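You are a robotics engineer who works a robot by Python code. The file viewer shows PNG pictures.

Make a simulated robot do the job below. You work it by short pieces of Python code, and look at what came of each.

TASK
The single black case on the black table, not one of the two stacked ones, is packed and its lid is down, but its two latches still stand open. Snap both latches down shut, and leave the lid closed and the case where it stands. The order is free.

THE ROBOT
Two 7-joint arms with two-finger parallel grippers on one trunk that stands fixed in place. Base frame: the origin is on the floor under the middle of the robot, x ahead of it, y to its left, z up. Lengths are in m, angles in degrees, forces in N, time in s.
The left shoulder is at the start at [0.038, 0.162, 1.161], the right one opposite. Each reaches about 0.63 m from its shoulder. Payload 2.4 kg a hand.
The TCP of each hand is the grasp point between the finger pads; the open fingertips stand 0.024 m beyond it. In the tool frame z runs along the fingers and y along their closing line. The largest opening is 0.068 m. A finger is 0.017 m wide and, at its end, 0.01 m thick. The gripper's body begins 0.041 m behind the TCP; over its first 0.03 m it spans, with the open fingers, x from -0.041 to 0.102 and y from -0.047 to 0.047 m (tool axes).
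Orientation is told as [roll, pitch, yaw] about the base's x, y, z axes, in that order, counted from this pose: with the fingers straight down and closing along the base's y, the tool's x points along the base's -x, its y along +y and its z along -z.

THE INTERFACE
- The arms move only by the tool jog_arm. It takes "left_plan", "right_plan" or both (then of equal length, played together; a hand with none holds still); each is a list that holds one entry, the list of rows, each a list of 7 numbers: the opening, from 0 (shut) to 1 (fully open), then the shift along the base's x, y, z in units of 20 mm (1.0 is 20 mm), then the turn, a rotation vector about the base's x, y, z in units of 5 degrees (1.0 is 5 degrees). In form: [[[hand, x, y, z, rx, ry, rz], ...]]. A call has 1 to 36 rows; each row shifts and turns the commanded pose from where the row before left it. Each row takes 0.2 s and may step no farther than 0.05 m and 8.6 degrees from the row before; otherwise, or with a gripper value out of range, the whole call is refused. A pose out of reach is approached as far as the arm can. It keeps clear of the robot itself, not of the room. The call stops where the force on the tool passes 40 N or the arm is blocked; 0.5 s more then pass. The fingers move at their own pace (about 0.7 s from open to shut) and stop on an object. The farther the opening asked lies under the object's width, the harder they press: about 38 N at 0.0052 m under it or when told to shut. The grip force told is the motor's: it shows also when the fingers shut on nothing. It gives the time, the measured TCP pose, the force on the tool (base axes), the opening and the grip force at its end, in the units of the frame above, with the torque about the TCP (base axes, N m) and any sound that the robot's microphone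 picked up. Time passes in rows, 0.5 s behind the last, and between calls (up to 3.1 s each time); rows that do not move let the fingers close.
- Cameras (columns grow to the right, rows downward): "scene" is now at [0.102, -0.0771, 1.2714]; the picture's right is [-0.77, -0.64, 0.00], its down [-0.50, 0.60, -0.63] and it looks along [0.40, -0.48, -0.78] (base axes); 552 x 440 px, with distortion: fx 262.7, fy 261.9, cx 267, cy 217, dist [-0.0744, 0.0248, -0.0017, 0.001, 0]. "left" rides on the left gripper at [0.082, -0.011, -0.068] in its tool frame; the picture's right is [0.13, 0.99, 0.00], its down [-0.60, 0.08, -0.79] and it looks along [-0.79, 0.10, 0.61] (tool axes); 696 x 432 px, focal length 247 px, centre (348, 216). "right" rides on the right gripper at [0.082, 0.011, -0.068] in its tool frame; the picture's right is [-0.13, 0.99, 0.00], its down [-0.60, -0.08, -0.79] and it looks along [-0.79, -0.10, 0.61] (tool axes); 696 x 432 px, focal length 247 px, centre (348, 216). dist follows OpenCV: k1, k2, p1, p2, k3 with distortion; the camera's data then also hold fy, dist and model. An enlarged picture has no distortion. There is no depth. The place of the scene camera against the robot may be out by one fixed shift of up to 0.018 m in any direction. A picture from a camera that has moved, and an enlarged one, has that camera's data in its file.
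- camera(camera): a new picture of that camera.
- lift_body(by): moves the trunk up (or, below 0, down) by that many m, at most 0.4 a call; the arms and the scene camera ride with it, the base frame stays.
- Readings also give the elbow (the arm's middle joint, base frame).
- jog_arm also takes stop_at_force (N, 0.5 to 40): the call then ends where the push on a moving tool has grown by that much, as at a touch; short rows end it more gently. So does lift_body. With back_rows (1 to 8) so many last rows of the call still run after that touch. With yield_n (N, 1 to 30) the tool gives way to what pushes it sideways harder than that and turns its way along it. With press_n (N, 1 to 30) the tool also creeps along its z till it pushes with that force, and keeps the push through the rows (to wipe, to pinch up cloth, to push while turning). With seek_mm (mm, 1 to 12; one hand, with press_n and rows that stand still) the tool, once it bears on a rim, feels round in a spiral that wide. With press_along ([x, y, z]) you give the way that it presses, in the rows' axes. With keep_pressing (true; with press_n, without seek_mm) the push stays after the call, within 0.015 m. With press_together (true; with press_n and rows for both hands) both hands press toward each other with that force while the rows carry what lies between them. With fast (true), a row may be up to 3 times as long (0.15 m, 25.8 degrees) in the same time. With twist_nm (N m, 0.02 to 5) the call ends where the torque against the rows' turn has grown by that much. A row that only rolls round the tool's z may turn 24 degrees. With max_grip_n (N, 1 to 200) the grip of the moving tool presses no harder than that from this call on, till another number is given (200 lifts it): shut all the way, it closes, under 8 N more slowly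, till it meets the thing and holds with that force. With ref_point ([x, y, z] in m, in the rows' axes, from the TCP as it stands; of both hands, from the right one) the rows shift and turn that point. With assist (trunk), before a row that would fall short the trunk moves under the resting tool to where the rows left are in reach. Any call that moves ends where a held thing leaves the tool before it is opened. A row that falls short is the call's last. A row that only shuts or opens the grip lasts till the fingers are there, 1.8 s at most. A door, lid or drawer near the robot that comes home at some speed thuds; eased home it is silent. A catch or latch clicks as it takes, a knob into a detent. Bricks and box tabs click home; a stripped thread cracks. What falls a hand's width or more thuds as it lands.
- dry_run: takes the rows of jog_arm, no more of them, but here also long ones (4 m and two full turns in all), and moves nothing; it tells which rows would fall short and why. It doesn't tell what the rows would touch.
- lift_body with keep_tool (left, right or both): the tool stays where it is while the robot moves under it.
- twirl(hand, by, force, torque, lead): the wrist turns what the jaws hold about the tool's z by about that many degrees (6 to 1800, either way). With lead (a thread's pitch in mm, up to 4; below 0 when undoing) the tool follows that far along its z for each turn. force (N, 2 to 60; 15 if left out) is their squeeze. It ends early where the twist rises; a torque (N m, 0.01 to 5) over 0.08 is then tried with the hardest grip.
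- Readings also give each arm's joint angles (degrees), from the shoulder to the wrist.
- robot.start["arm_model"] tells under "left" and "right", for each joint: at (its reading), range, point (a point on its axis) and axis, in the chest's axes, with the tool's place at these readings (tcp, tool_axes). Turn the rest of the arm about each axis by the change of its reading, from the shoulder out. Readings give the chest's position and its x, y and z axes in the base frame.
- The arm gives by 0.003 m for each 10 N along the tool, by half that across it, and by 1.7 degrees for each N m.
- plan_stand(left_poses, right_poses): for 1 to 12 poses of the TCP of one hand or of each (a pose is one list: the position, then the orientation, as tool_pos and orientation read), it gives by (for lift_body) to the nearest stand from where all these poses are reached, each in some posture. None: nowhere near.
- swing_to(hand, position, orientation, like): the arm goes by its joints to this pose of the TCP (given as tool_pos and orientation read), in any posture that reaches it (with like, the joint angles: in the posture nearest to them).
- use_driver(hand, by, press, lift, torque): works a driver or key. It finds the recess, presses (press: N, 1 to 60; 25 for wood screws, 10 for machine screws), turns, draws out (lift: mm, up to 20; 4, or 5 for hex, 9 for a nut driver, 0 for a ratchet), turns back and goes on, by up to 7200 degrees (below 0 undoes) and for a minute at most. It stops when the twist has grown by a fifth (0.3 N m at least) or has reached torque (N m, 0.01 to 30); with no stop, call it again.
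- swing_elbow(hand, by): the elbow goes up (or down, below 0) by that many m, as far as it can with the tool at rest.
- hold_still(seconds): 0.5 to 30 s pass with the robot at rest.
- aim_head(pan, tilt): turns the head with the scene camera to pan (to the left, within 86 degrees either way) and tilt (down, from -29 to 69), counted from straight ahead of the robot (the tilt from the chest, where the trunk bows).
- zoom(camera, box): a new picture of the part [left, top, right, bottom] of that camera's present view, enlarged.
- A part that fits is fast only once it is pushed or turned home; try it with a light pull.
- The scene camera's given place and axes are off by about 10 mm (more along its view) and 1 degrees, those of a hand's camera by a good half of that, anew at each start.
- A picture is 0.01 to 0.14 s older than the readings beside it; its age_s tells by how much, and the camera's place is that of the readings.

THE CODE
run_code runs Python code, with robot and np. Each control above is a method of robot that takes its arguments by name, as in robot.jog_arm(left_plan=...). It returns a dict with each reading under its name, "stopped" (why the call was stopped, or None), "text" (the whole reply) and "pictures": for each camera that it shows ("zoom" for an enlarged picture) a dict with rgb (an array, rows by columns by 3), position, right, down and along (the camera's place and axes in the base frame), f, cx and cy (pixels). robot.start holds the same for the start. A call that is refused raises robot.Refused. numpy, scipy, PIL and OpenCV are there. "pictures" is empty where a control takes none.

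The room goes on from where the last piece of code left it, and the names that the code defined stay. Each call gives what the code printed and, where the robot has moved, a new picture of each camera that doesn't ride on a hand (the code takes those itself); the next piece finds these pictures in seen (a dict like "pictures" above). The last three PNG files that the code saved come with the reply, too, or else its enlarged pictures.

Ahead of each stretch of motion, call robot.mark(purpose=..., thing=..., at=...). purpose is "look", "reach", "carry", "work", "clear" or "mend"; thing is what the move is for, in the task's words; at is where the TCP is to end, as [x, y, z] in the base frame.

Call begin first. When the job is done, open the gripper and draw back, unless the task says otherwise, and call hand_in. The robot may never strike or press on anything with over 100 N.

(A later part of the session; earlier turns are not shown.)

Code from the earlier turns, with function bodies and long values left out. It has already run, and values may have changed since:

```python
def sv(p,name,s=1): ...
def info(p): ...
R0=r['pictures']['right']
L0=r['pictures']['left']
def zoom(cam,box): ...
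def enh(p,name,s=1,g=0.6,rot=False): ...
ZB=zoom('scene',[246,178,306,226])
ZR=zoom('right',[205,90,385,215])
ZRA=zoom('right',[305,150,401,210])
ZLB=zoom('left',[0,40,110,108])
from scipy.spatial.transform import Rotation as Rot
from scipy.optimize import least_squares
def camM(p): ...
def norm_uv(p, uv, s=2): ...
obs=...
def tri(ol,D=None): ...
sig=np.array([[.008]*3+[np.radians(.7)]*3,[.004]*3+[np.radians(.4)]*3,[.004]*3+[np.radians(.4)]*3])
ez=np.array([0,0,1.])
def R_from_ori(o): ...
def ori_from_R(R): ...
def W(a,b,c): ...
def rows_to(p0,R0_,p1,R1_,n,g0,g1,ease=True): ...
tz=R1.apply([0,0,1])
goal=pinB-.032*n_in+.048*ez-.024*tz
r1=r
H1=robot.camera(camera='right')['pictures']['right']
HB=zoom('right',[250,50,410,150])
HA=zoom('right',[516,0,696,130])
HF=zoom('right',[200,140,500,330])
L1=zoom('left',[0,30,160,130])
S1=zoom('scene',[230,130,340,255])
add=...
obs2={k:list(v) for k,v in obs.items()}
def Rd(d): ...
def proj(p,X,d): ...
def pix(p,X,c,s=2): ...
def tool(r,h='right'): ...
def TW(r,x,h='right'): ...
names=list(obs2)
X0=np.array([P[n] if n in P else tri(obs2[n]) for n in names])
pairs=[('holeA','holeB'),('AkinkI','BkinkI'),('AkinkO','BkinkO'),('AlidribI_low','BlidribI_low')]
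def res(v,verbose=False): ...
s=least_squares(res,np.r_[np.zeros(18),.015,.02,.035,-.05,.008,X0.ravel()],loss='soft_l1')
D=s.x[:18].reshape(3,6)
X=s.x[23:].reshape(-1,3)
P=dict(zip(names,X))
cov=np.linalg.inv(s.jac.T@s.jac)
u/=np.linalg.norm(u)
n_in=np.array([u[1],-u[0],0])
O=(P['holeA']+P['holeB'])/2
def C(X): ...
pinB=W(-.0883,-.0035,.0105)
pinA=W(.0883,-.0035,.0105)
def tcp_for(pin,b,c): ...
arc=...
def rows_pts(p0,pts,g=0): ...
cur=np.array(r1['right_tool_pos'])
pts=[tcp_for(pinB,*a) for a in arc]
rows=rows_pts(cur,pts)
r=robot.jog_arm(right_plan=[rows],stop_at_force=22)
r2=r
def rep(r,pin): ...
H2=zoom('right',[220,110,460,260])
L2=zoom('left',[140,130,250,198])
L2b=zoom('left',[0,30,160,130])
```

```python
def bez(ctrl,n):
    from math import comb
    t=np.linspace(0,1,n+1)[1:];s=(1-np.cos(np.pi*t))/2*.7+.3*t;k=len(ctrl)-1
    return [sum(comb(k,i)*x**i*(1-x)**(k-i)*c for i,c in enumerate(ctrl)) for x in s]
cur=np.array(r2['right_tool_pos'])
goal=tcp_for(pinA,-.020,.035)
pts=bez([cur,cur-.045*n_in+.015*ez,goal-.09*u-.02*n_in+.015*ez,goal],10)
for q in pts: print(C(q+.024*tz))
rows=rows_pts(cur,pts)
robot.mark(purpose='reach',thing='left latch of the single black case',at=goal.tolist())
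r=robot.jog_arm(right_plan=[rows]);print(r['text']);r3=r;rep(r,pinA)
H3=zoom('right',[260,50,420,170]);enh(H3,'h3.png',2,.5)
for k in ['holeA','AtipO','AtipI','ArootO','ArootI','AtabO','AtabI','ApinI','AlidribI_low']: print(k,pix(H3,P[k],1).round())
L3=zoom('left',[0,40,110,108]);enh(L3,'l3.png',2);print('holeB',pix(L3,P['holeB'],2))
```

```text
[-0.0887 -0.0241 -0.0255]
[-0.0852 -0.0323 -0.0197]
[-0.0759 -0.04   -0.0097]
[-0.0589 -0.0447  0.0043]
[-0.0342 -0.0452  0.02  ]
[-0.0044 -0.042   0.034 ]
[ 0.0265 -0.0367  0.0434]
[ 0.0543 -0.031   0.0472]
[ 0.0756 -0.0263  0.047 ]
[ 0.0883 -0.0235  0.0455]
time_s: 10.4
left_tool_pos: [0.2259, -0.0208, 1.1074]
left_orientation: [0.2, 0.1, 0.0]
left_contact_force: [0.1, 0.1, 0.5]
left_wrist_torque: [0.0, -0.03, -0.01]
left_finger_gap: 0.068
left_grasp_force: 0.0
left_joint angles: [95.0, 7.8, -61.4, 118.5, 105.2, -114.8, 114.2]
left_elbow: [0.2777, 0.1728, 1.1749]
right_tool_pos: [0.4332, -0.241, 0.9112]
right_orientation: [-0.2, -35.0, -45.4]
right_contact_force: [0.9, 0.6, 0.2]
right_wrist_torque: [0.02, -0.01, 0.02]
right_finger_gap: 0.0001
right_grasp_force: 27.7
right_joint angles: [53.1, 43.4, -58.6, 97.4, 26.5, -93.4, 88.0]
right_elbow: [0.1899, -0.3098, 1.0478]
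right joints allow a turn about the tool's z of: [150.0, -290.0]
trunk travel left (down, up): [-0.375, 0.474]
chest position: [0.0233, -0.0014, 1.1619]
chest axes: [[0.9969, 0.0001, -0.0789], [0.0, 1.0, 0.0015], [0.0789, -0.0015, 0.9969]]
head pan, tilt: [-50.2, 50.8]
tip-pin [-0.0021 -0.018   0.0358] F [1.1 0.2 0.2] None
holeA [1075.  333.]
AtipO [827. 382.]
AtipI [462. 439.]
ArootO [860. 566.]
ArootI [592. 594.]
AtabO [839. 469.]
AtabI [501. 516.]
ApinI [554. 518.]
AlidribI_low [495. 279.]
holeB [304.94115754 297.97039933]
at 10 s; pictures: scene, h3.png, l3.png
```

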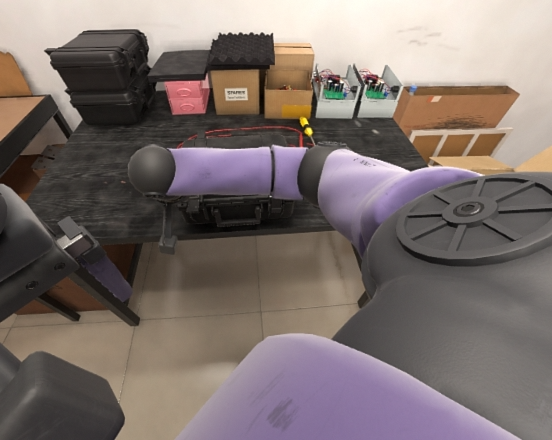

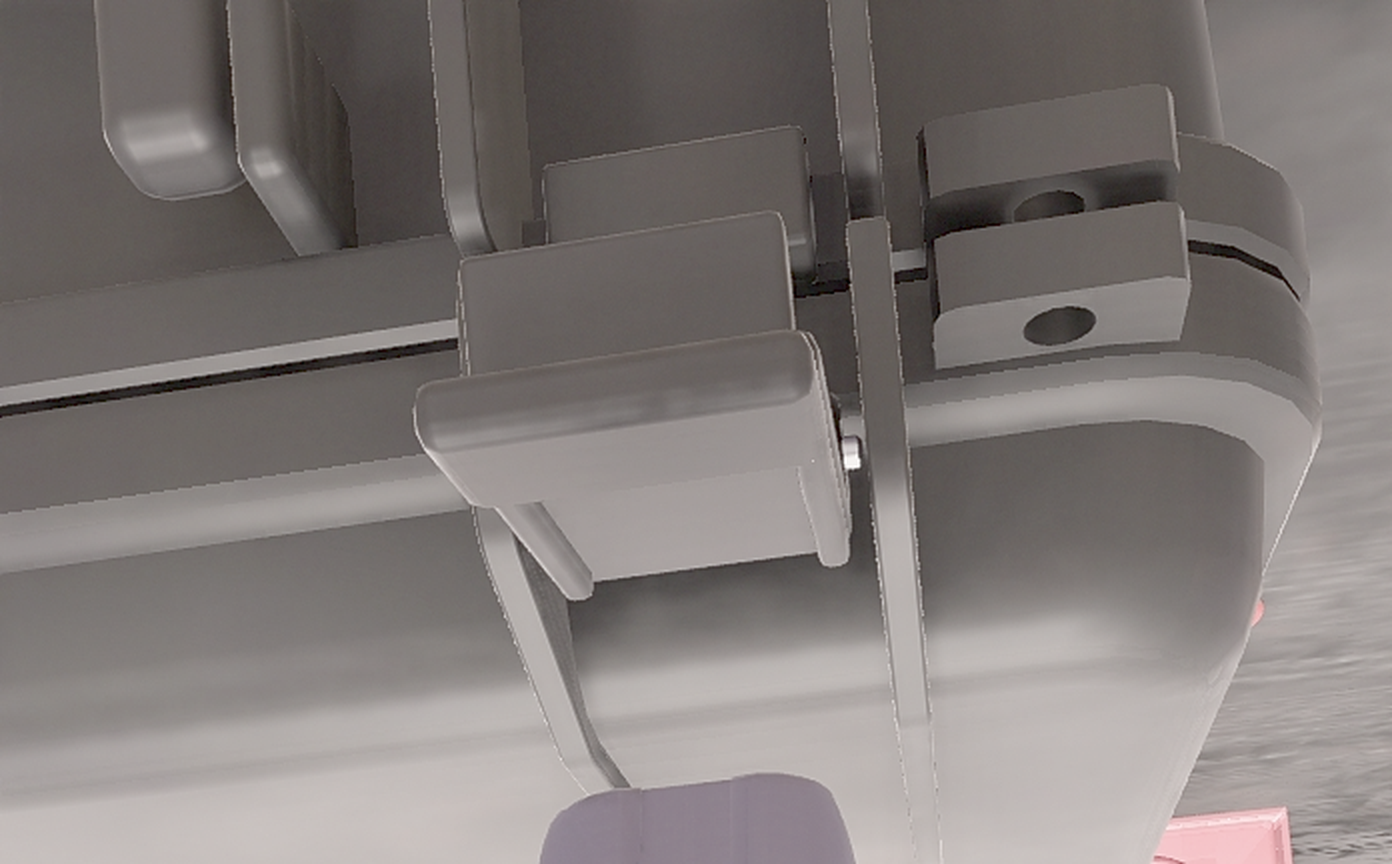

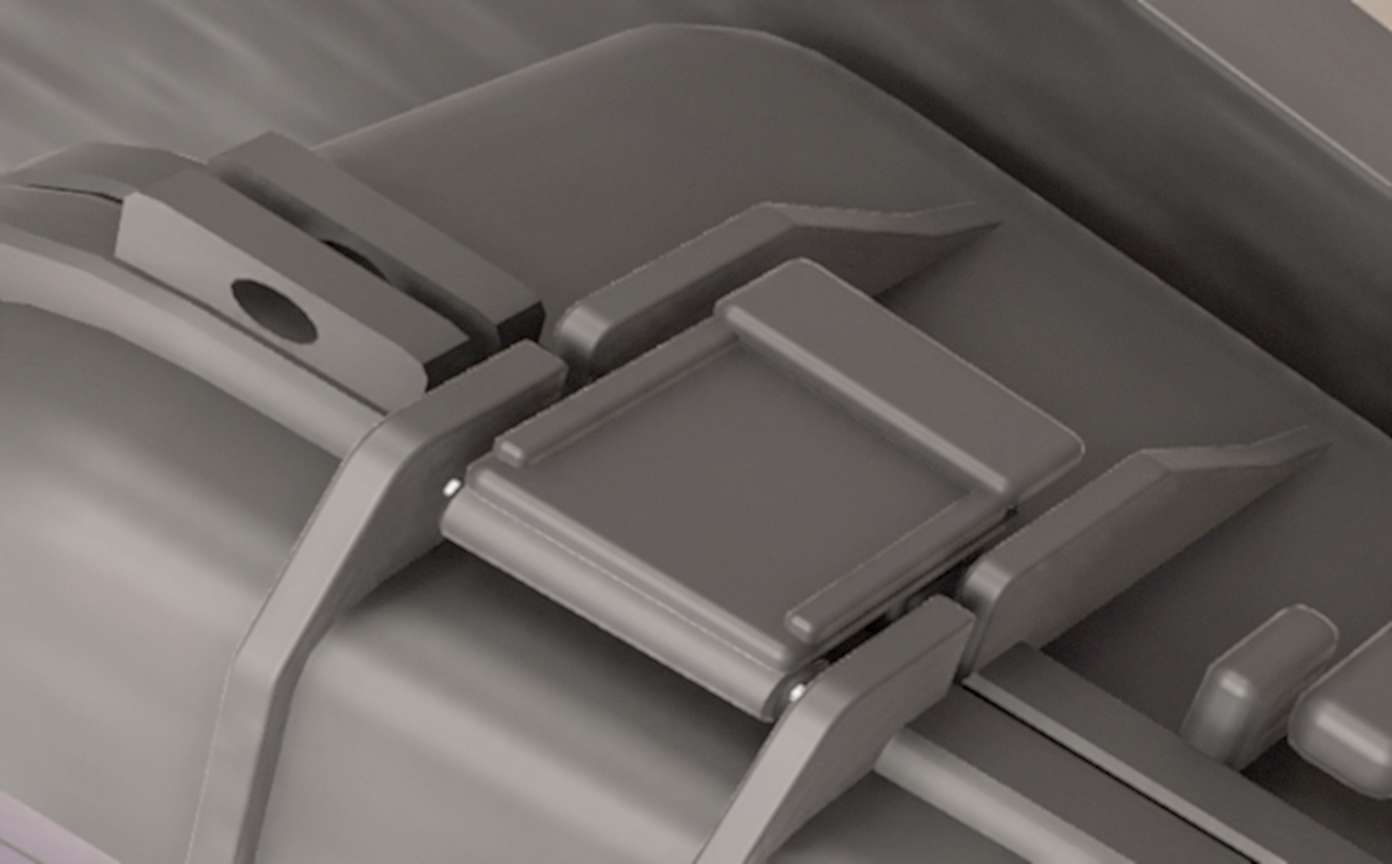

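```python
ob={'holeA':(1060,325),'AtipO':(806,393),'AtipI':(435,440),'ArootO':(840,565),'ArootI':(573,600),'AtabI':(478,505),'AtabO':(828,460)}
sf=least_squares(lambda d:np.concatenate([pix(H3,P[k]+d,1)-v for k,v in ob.items()]+[d/.002*5]),np.zeros(3))
dA=sf.x;print('shift',dA@u,dA@n_in,dA[2])
assert np.linalg.norm(dA)<.005
pinA2=pinA+dA
cur=np.array(r3['right_tool_pos'])
pts=[tcp_for(pinA2,*a) for a in arc[:-1]]
rows=rows_pts(cur,pts)
robot.mark(purpose='work',thing='left latch of the single black case',at=pts[-1].tolist())
r=robot.jog_arm(right_plan=[rows],stop_at_force=22);print(r['text']);r4=r;rep(r,pinA2)
H4=zoom('right',[220,110,460,260]);enh(H4,'h4.png',2,.5)
L4=zoom('left',[0,30,240,230]);enh(L4,'l4.png',2)
```

```text
shift -0.0012035727758418651 -0.0010691891446881724 0.00024078388659195938
time_s: 14.5
left_tool_pos: [0.2267, -0.019, 1.1075]
left_orientation: [0.1, 0.1, 0.1]
left_contact_force: [-0.1, -0.5, -0.2]
left_wrist_torque: [0.01, 0.01, 0.01]
left_finger_gap: 0.068
left_grasp_force: 0.1
left_joint angles: [94.8, 7.9, -61.5, 118.5, 105.0, -114.7, 114.0]
left_elbow: [0.278, 0.1724, 1.1764]
right_tool_pos: [0.4357, -0.24, 0.8361]
right_orientation: [-0.2, -34.8, -45.3]
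right_contact_force: [-2.6, 1.8, -0.1]
right_wrist_torque: [0.05, 0.03, 0.03]
right_finger_gap: 0.0001
right_grasp_force: 27.1
right_joint angles: [47.6, 38.4, -63.4, 84.0, 20.2, -79.9, 91.1]
right_elbow: [0.1863, -0.293, 1.0236]
right joints allow a turn about the tool's z of: [140.0, -300.0]
trunk travel left (down, up): [-0.375, 0.474]
chest position: [0.0228, 0.0003, 1.1627]
chest axes: [[0.997, 0.0001, -0.0779], [-0.0001, 1.0, 0.0007], [0.0779, -0.0007, 0.997]]
head pan, tilt: [-50.2, 50.8]
heard: click
tip-pin [ 0.0016 -0.0159 -0.0395] F [-0.6 -3.1 -0.1] None
at 14 s; pictures: scene, h4.png, l4.png
```

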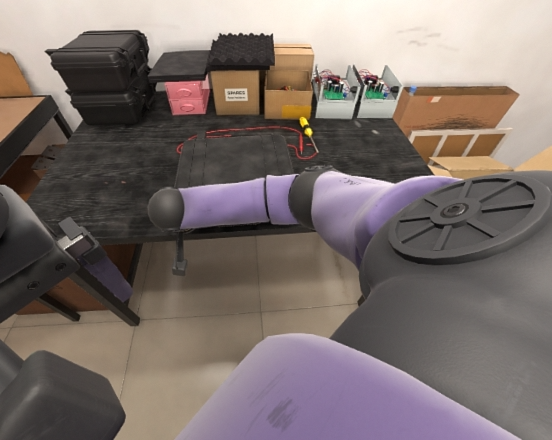

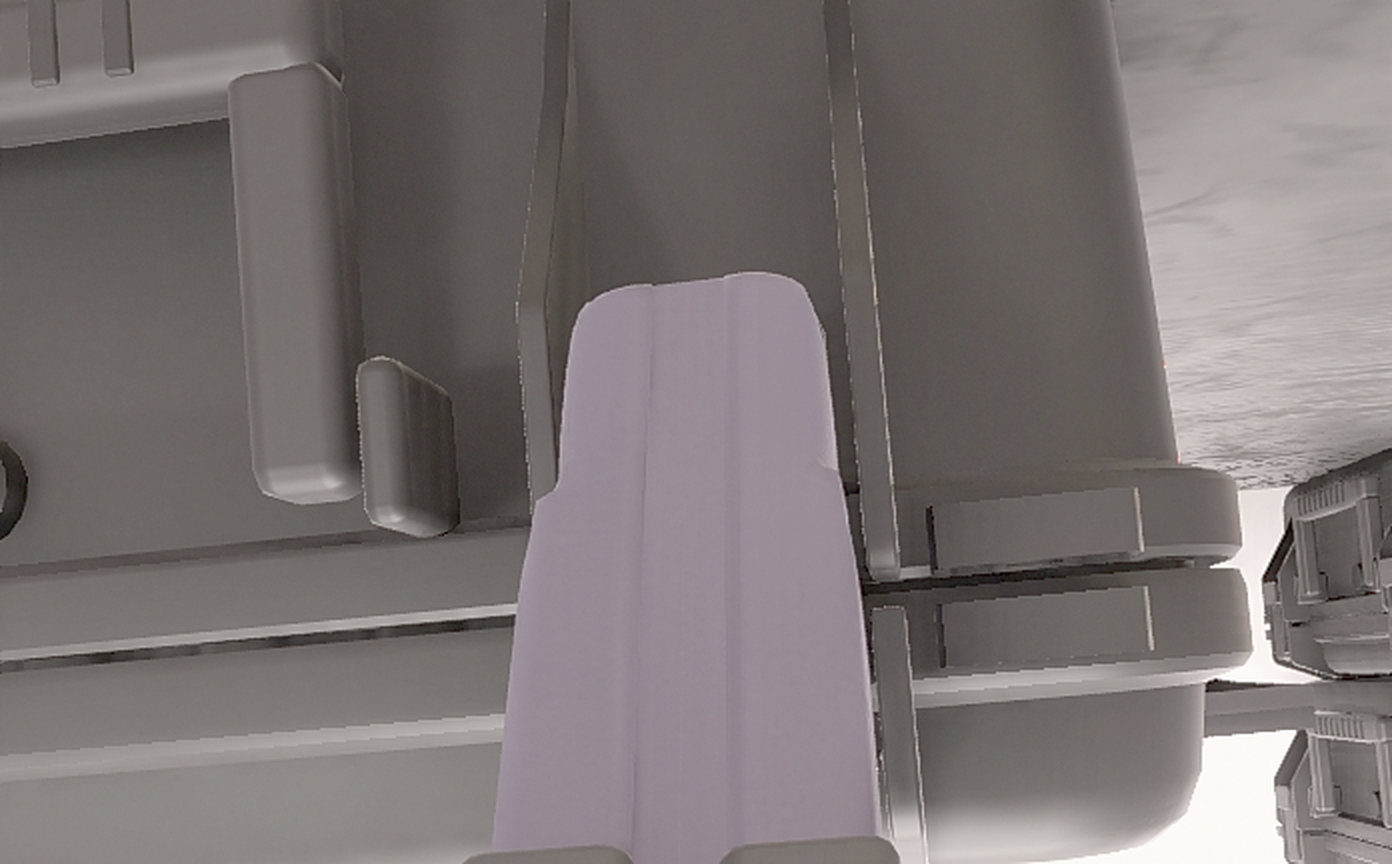

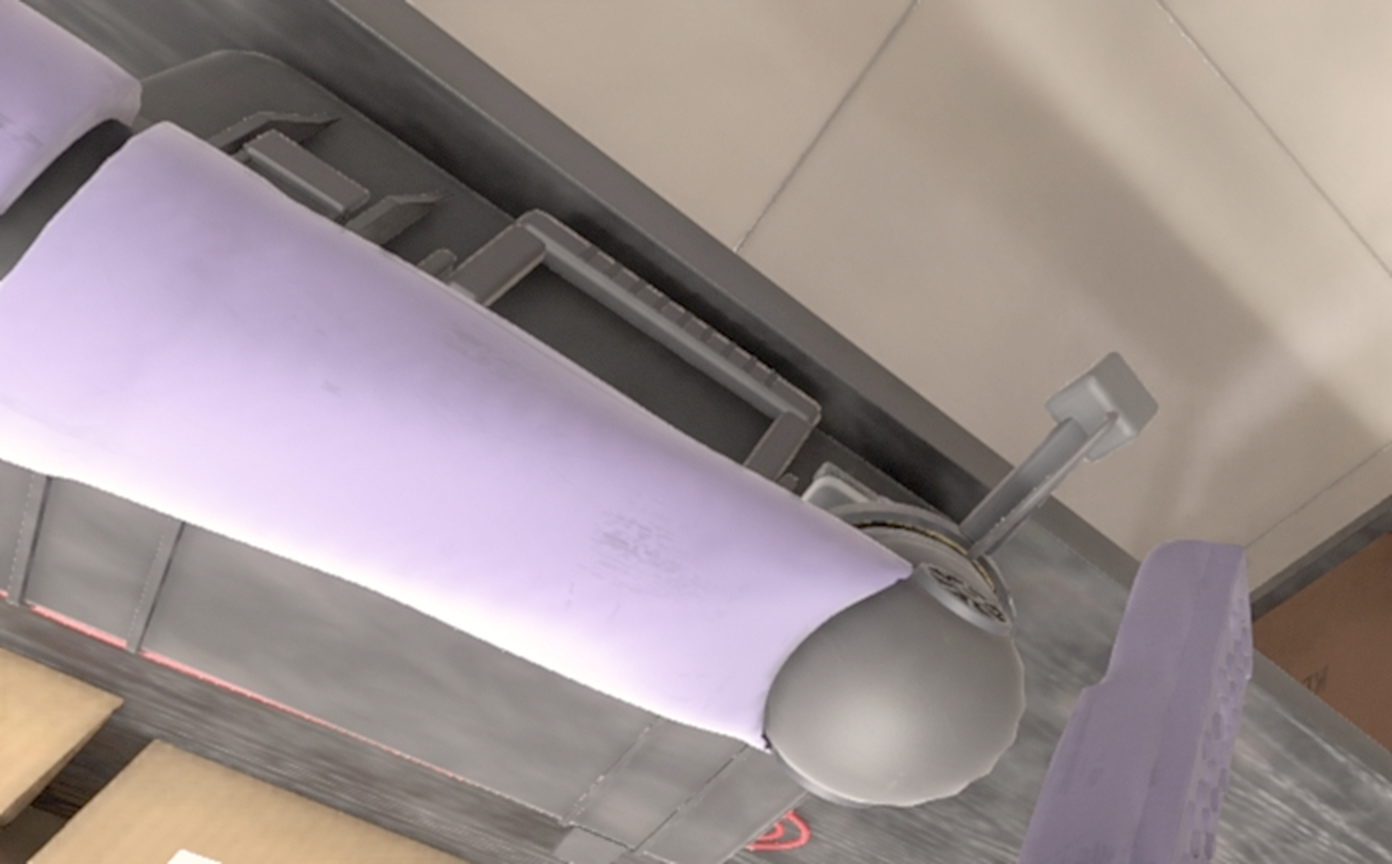

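```python
cur=np.array(r4['right_tool_pos'])
goal=cur-.085*n_in-.06*u+.075*ez
pts=bez([cur,cur-.05*n_in+.015*ez,goal],8)
rows=rows_pts(cur,pts)
for i,g in enumerate([0,0,.25,.5,.75,1,1,1]): rows[i][0]=g
print(robot.dry_run(right_plan=[rows])['text'])
robot.mark(purpose='clear',thing='the single black case',at=goal.tolist())
r=robot.jog_arm(right_plan=[rows]);print(r['text']);r5=r
H5=zoom('right',[170,30,490,230]);enh(H5,'h5.png',2,.5)
L5=zoom('left',[140,130,250,198]);enh(L5,'l5.png',2)
S5=zoom('scene',[160,120,330,255]);enh(S5,'s5.png',2)
```

```text
every row is in reach
time_s: 16.4
left_tool_pos: [0.2261, -0.0193, 1.1066]
left_orientation: [0.2, 0.2, 0.0]
left_contact_force: [-0.3, -0.9, -0.1]
left_wrist_torque: [-0.01, -0.02, -0.03]
left_finger_gap: 0.068
left_grasp_force: 0.1
left_joint angles: [94.9, 7.9, -61.3, 118.3, 105.2, -114.8, 114.0]
left_elbow: [0.2793, 0.1706, 1.1743]
right_tool_pos: [0.3334, -0.2221, 0.9115]
right_orientation: [0.3, -34.8, -45.3]
right_contact_force: [-0.6, -1.0, 0.2]
right_wrist_torque: [-0.01, 0.02, 0.02]
right_finger_gap: 0.068
right_grasp_force: 0.0
right_joint angles: [42.1, 54.5, -60.1, 128.1, 24.6, -104.8, 103.5]
right_elbow: [0.1465, -0.3426, 1.0445]
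right joints allow a turn about the tool's z of: [140.0, -310.0]
trunk travel left (down, up): [-0.375, 0.474]
chest position: [0.0234, -0.0009, 1.1606]
chest axes: [[0.9969, 0.0001, -0.0785], [0.0, 1.0, 0.0016], [0.0785, -0.0016, 0.9969]]
head pan, tilt: [-50.2, 50.8]
at 16 s; pictures: scene, h5.png, l5.png, s5.png
```

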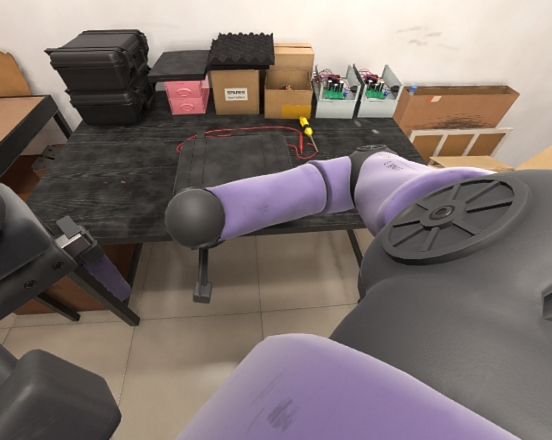

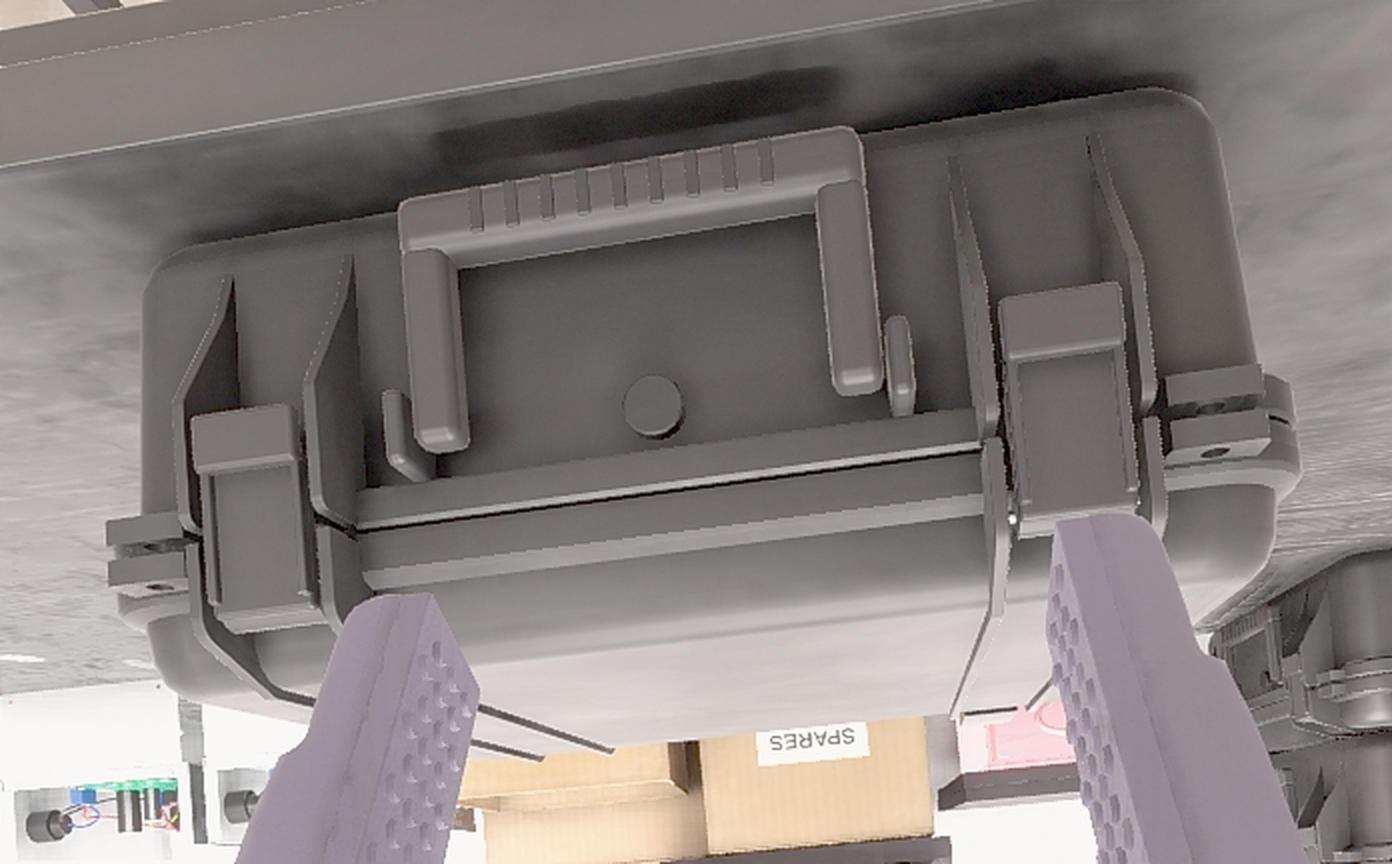

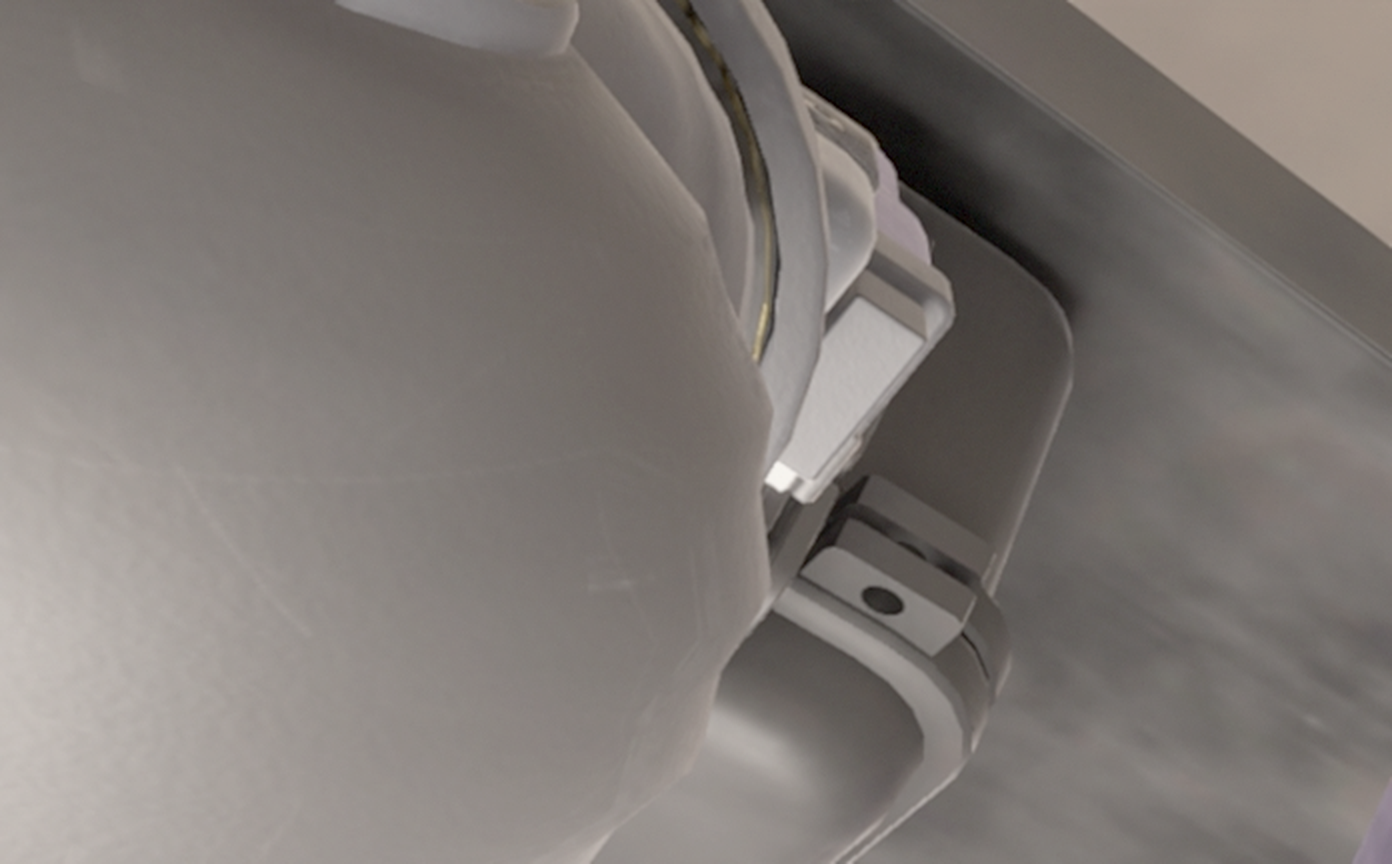

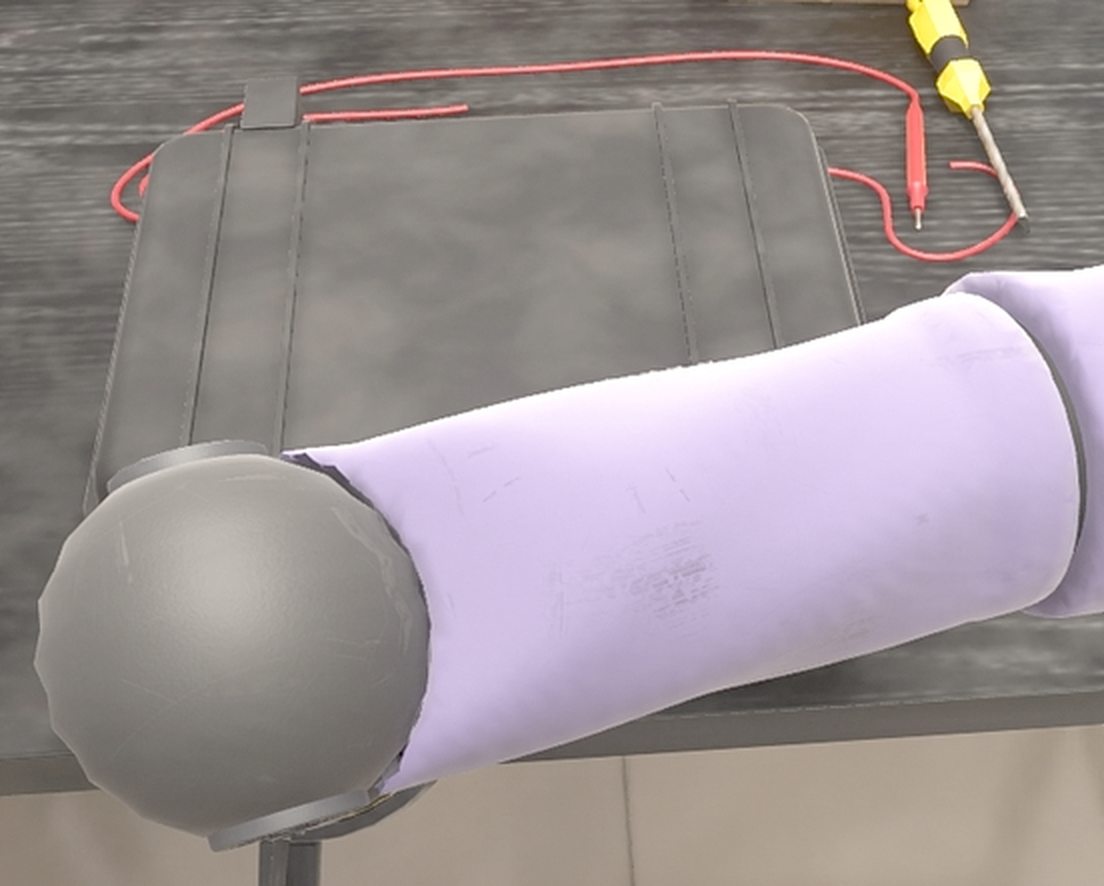

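Request:
hand_in()

```text
Handed in.
```

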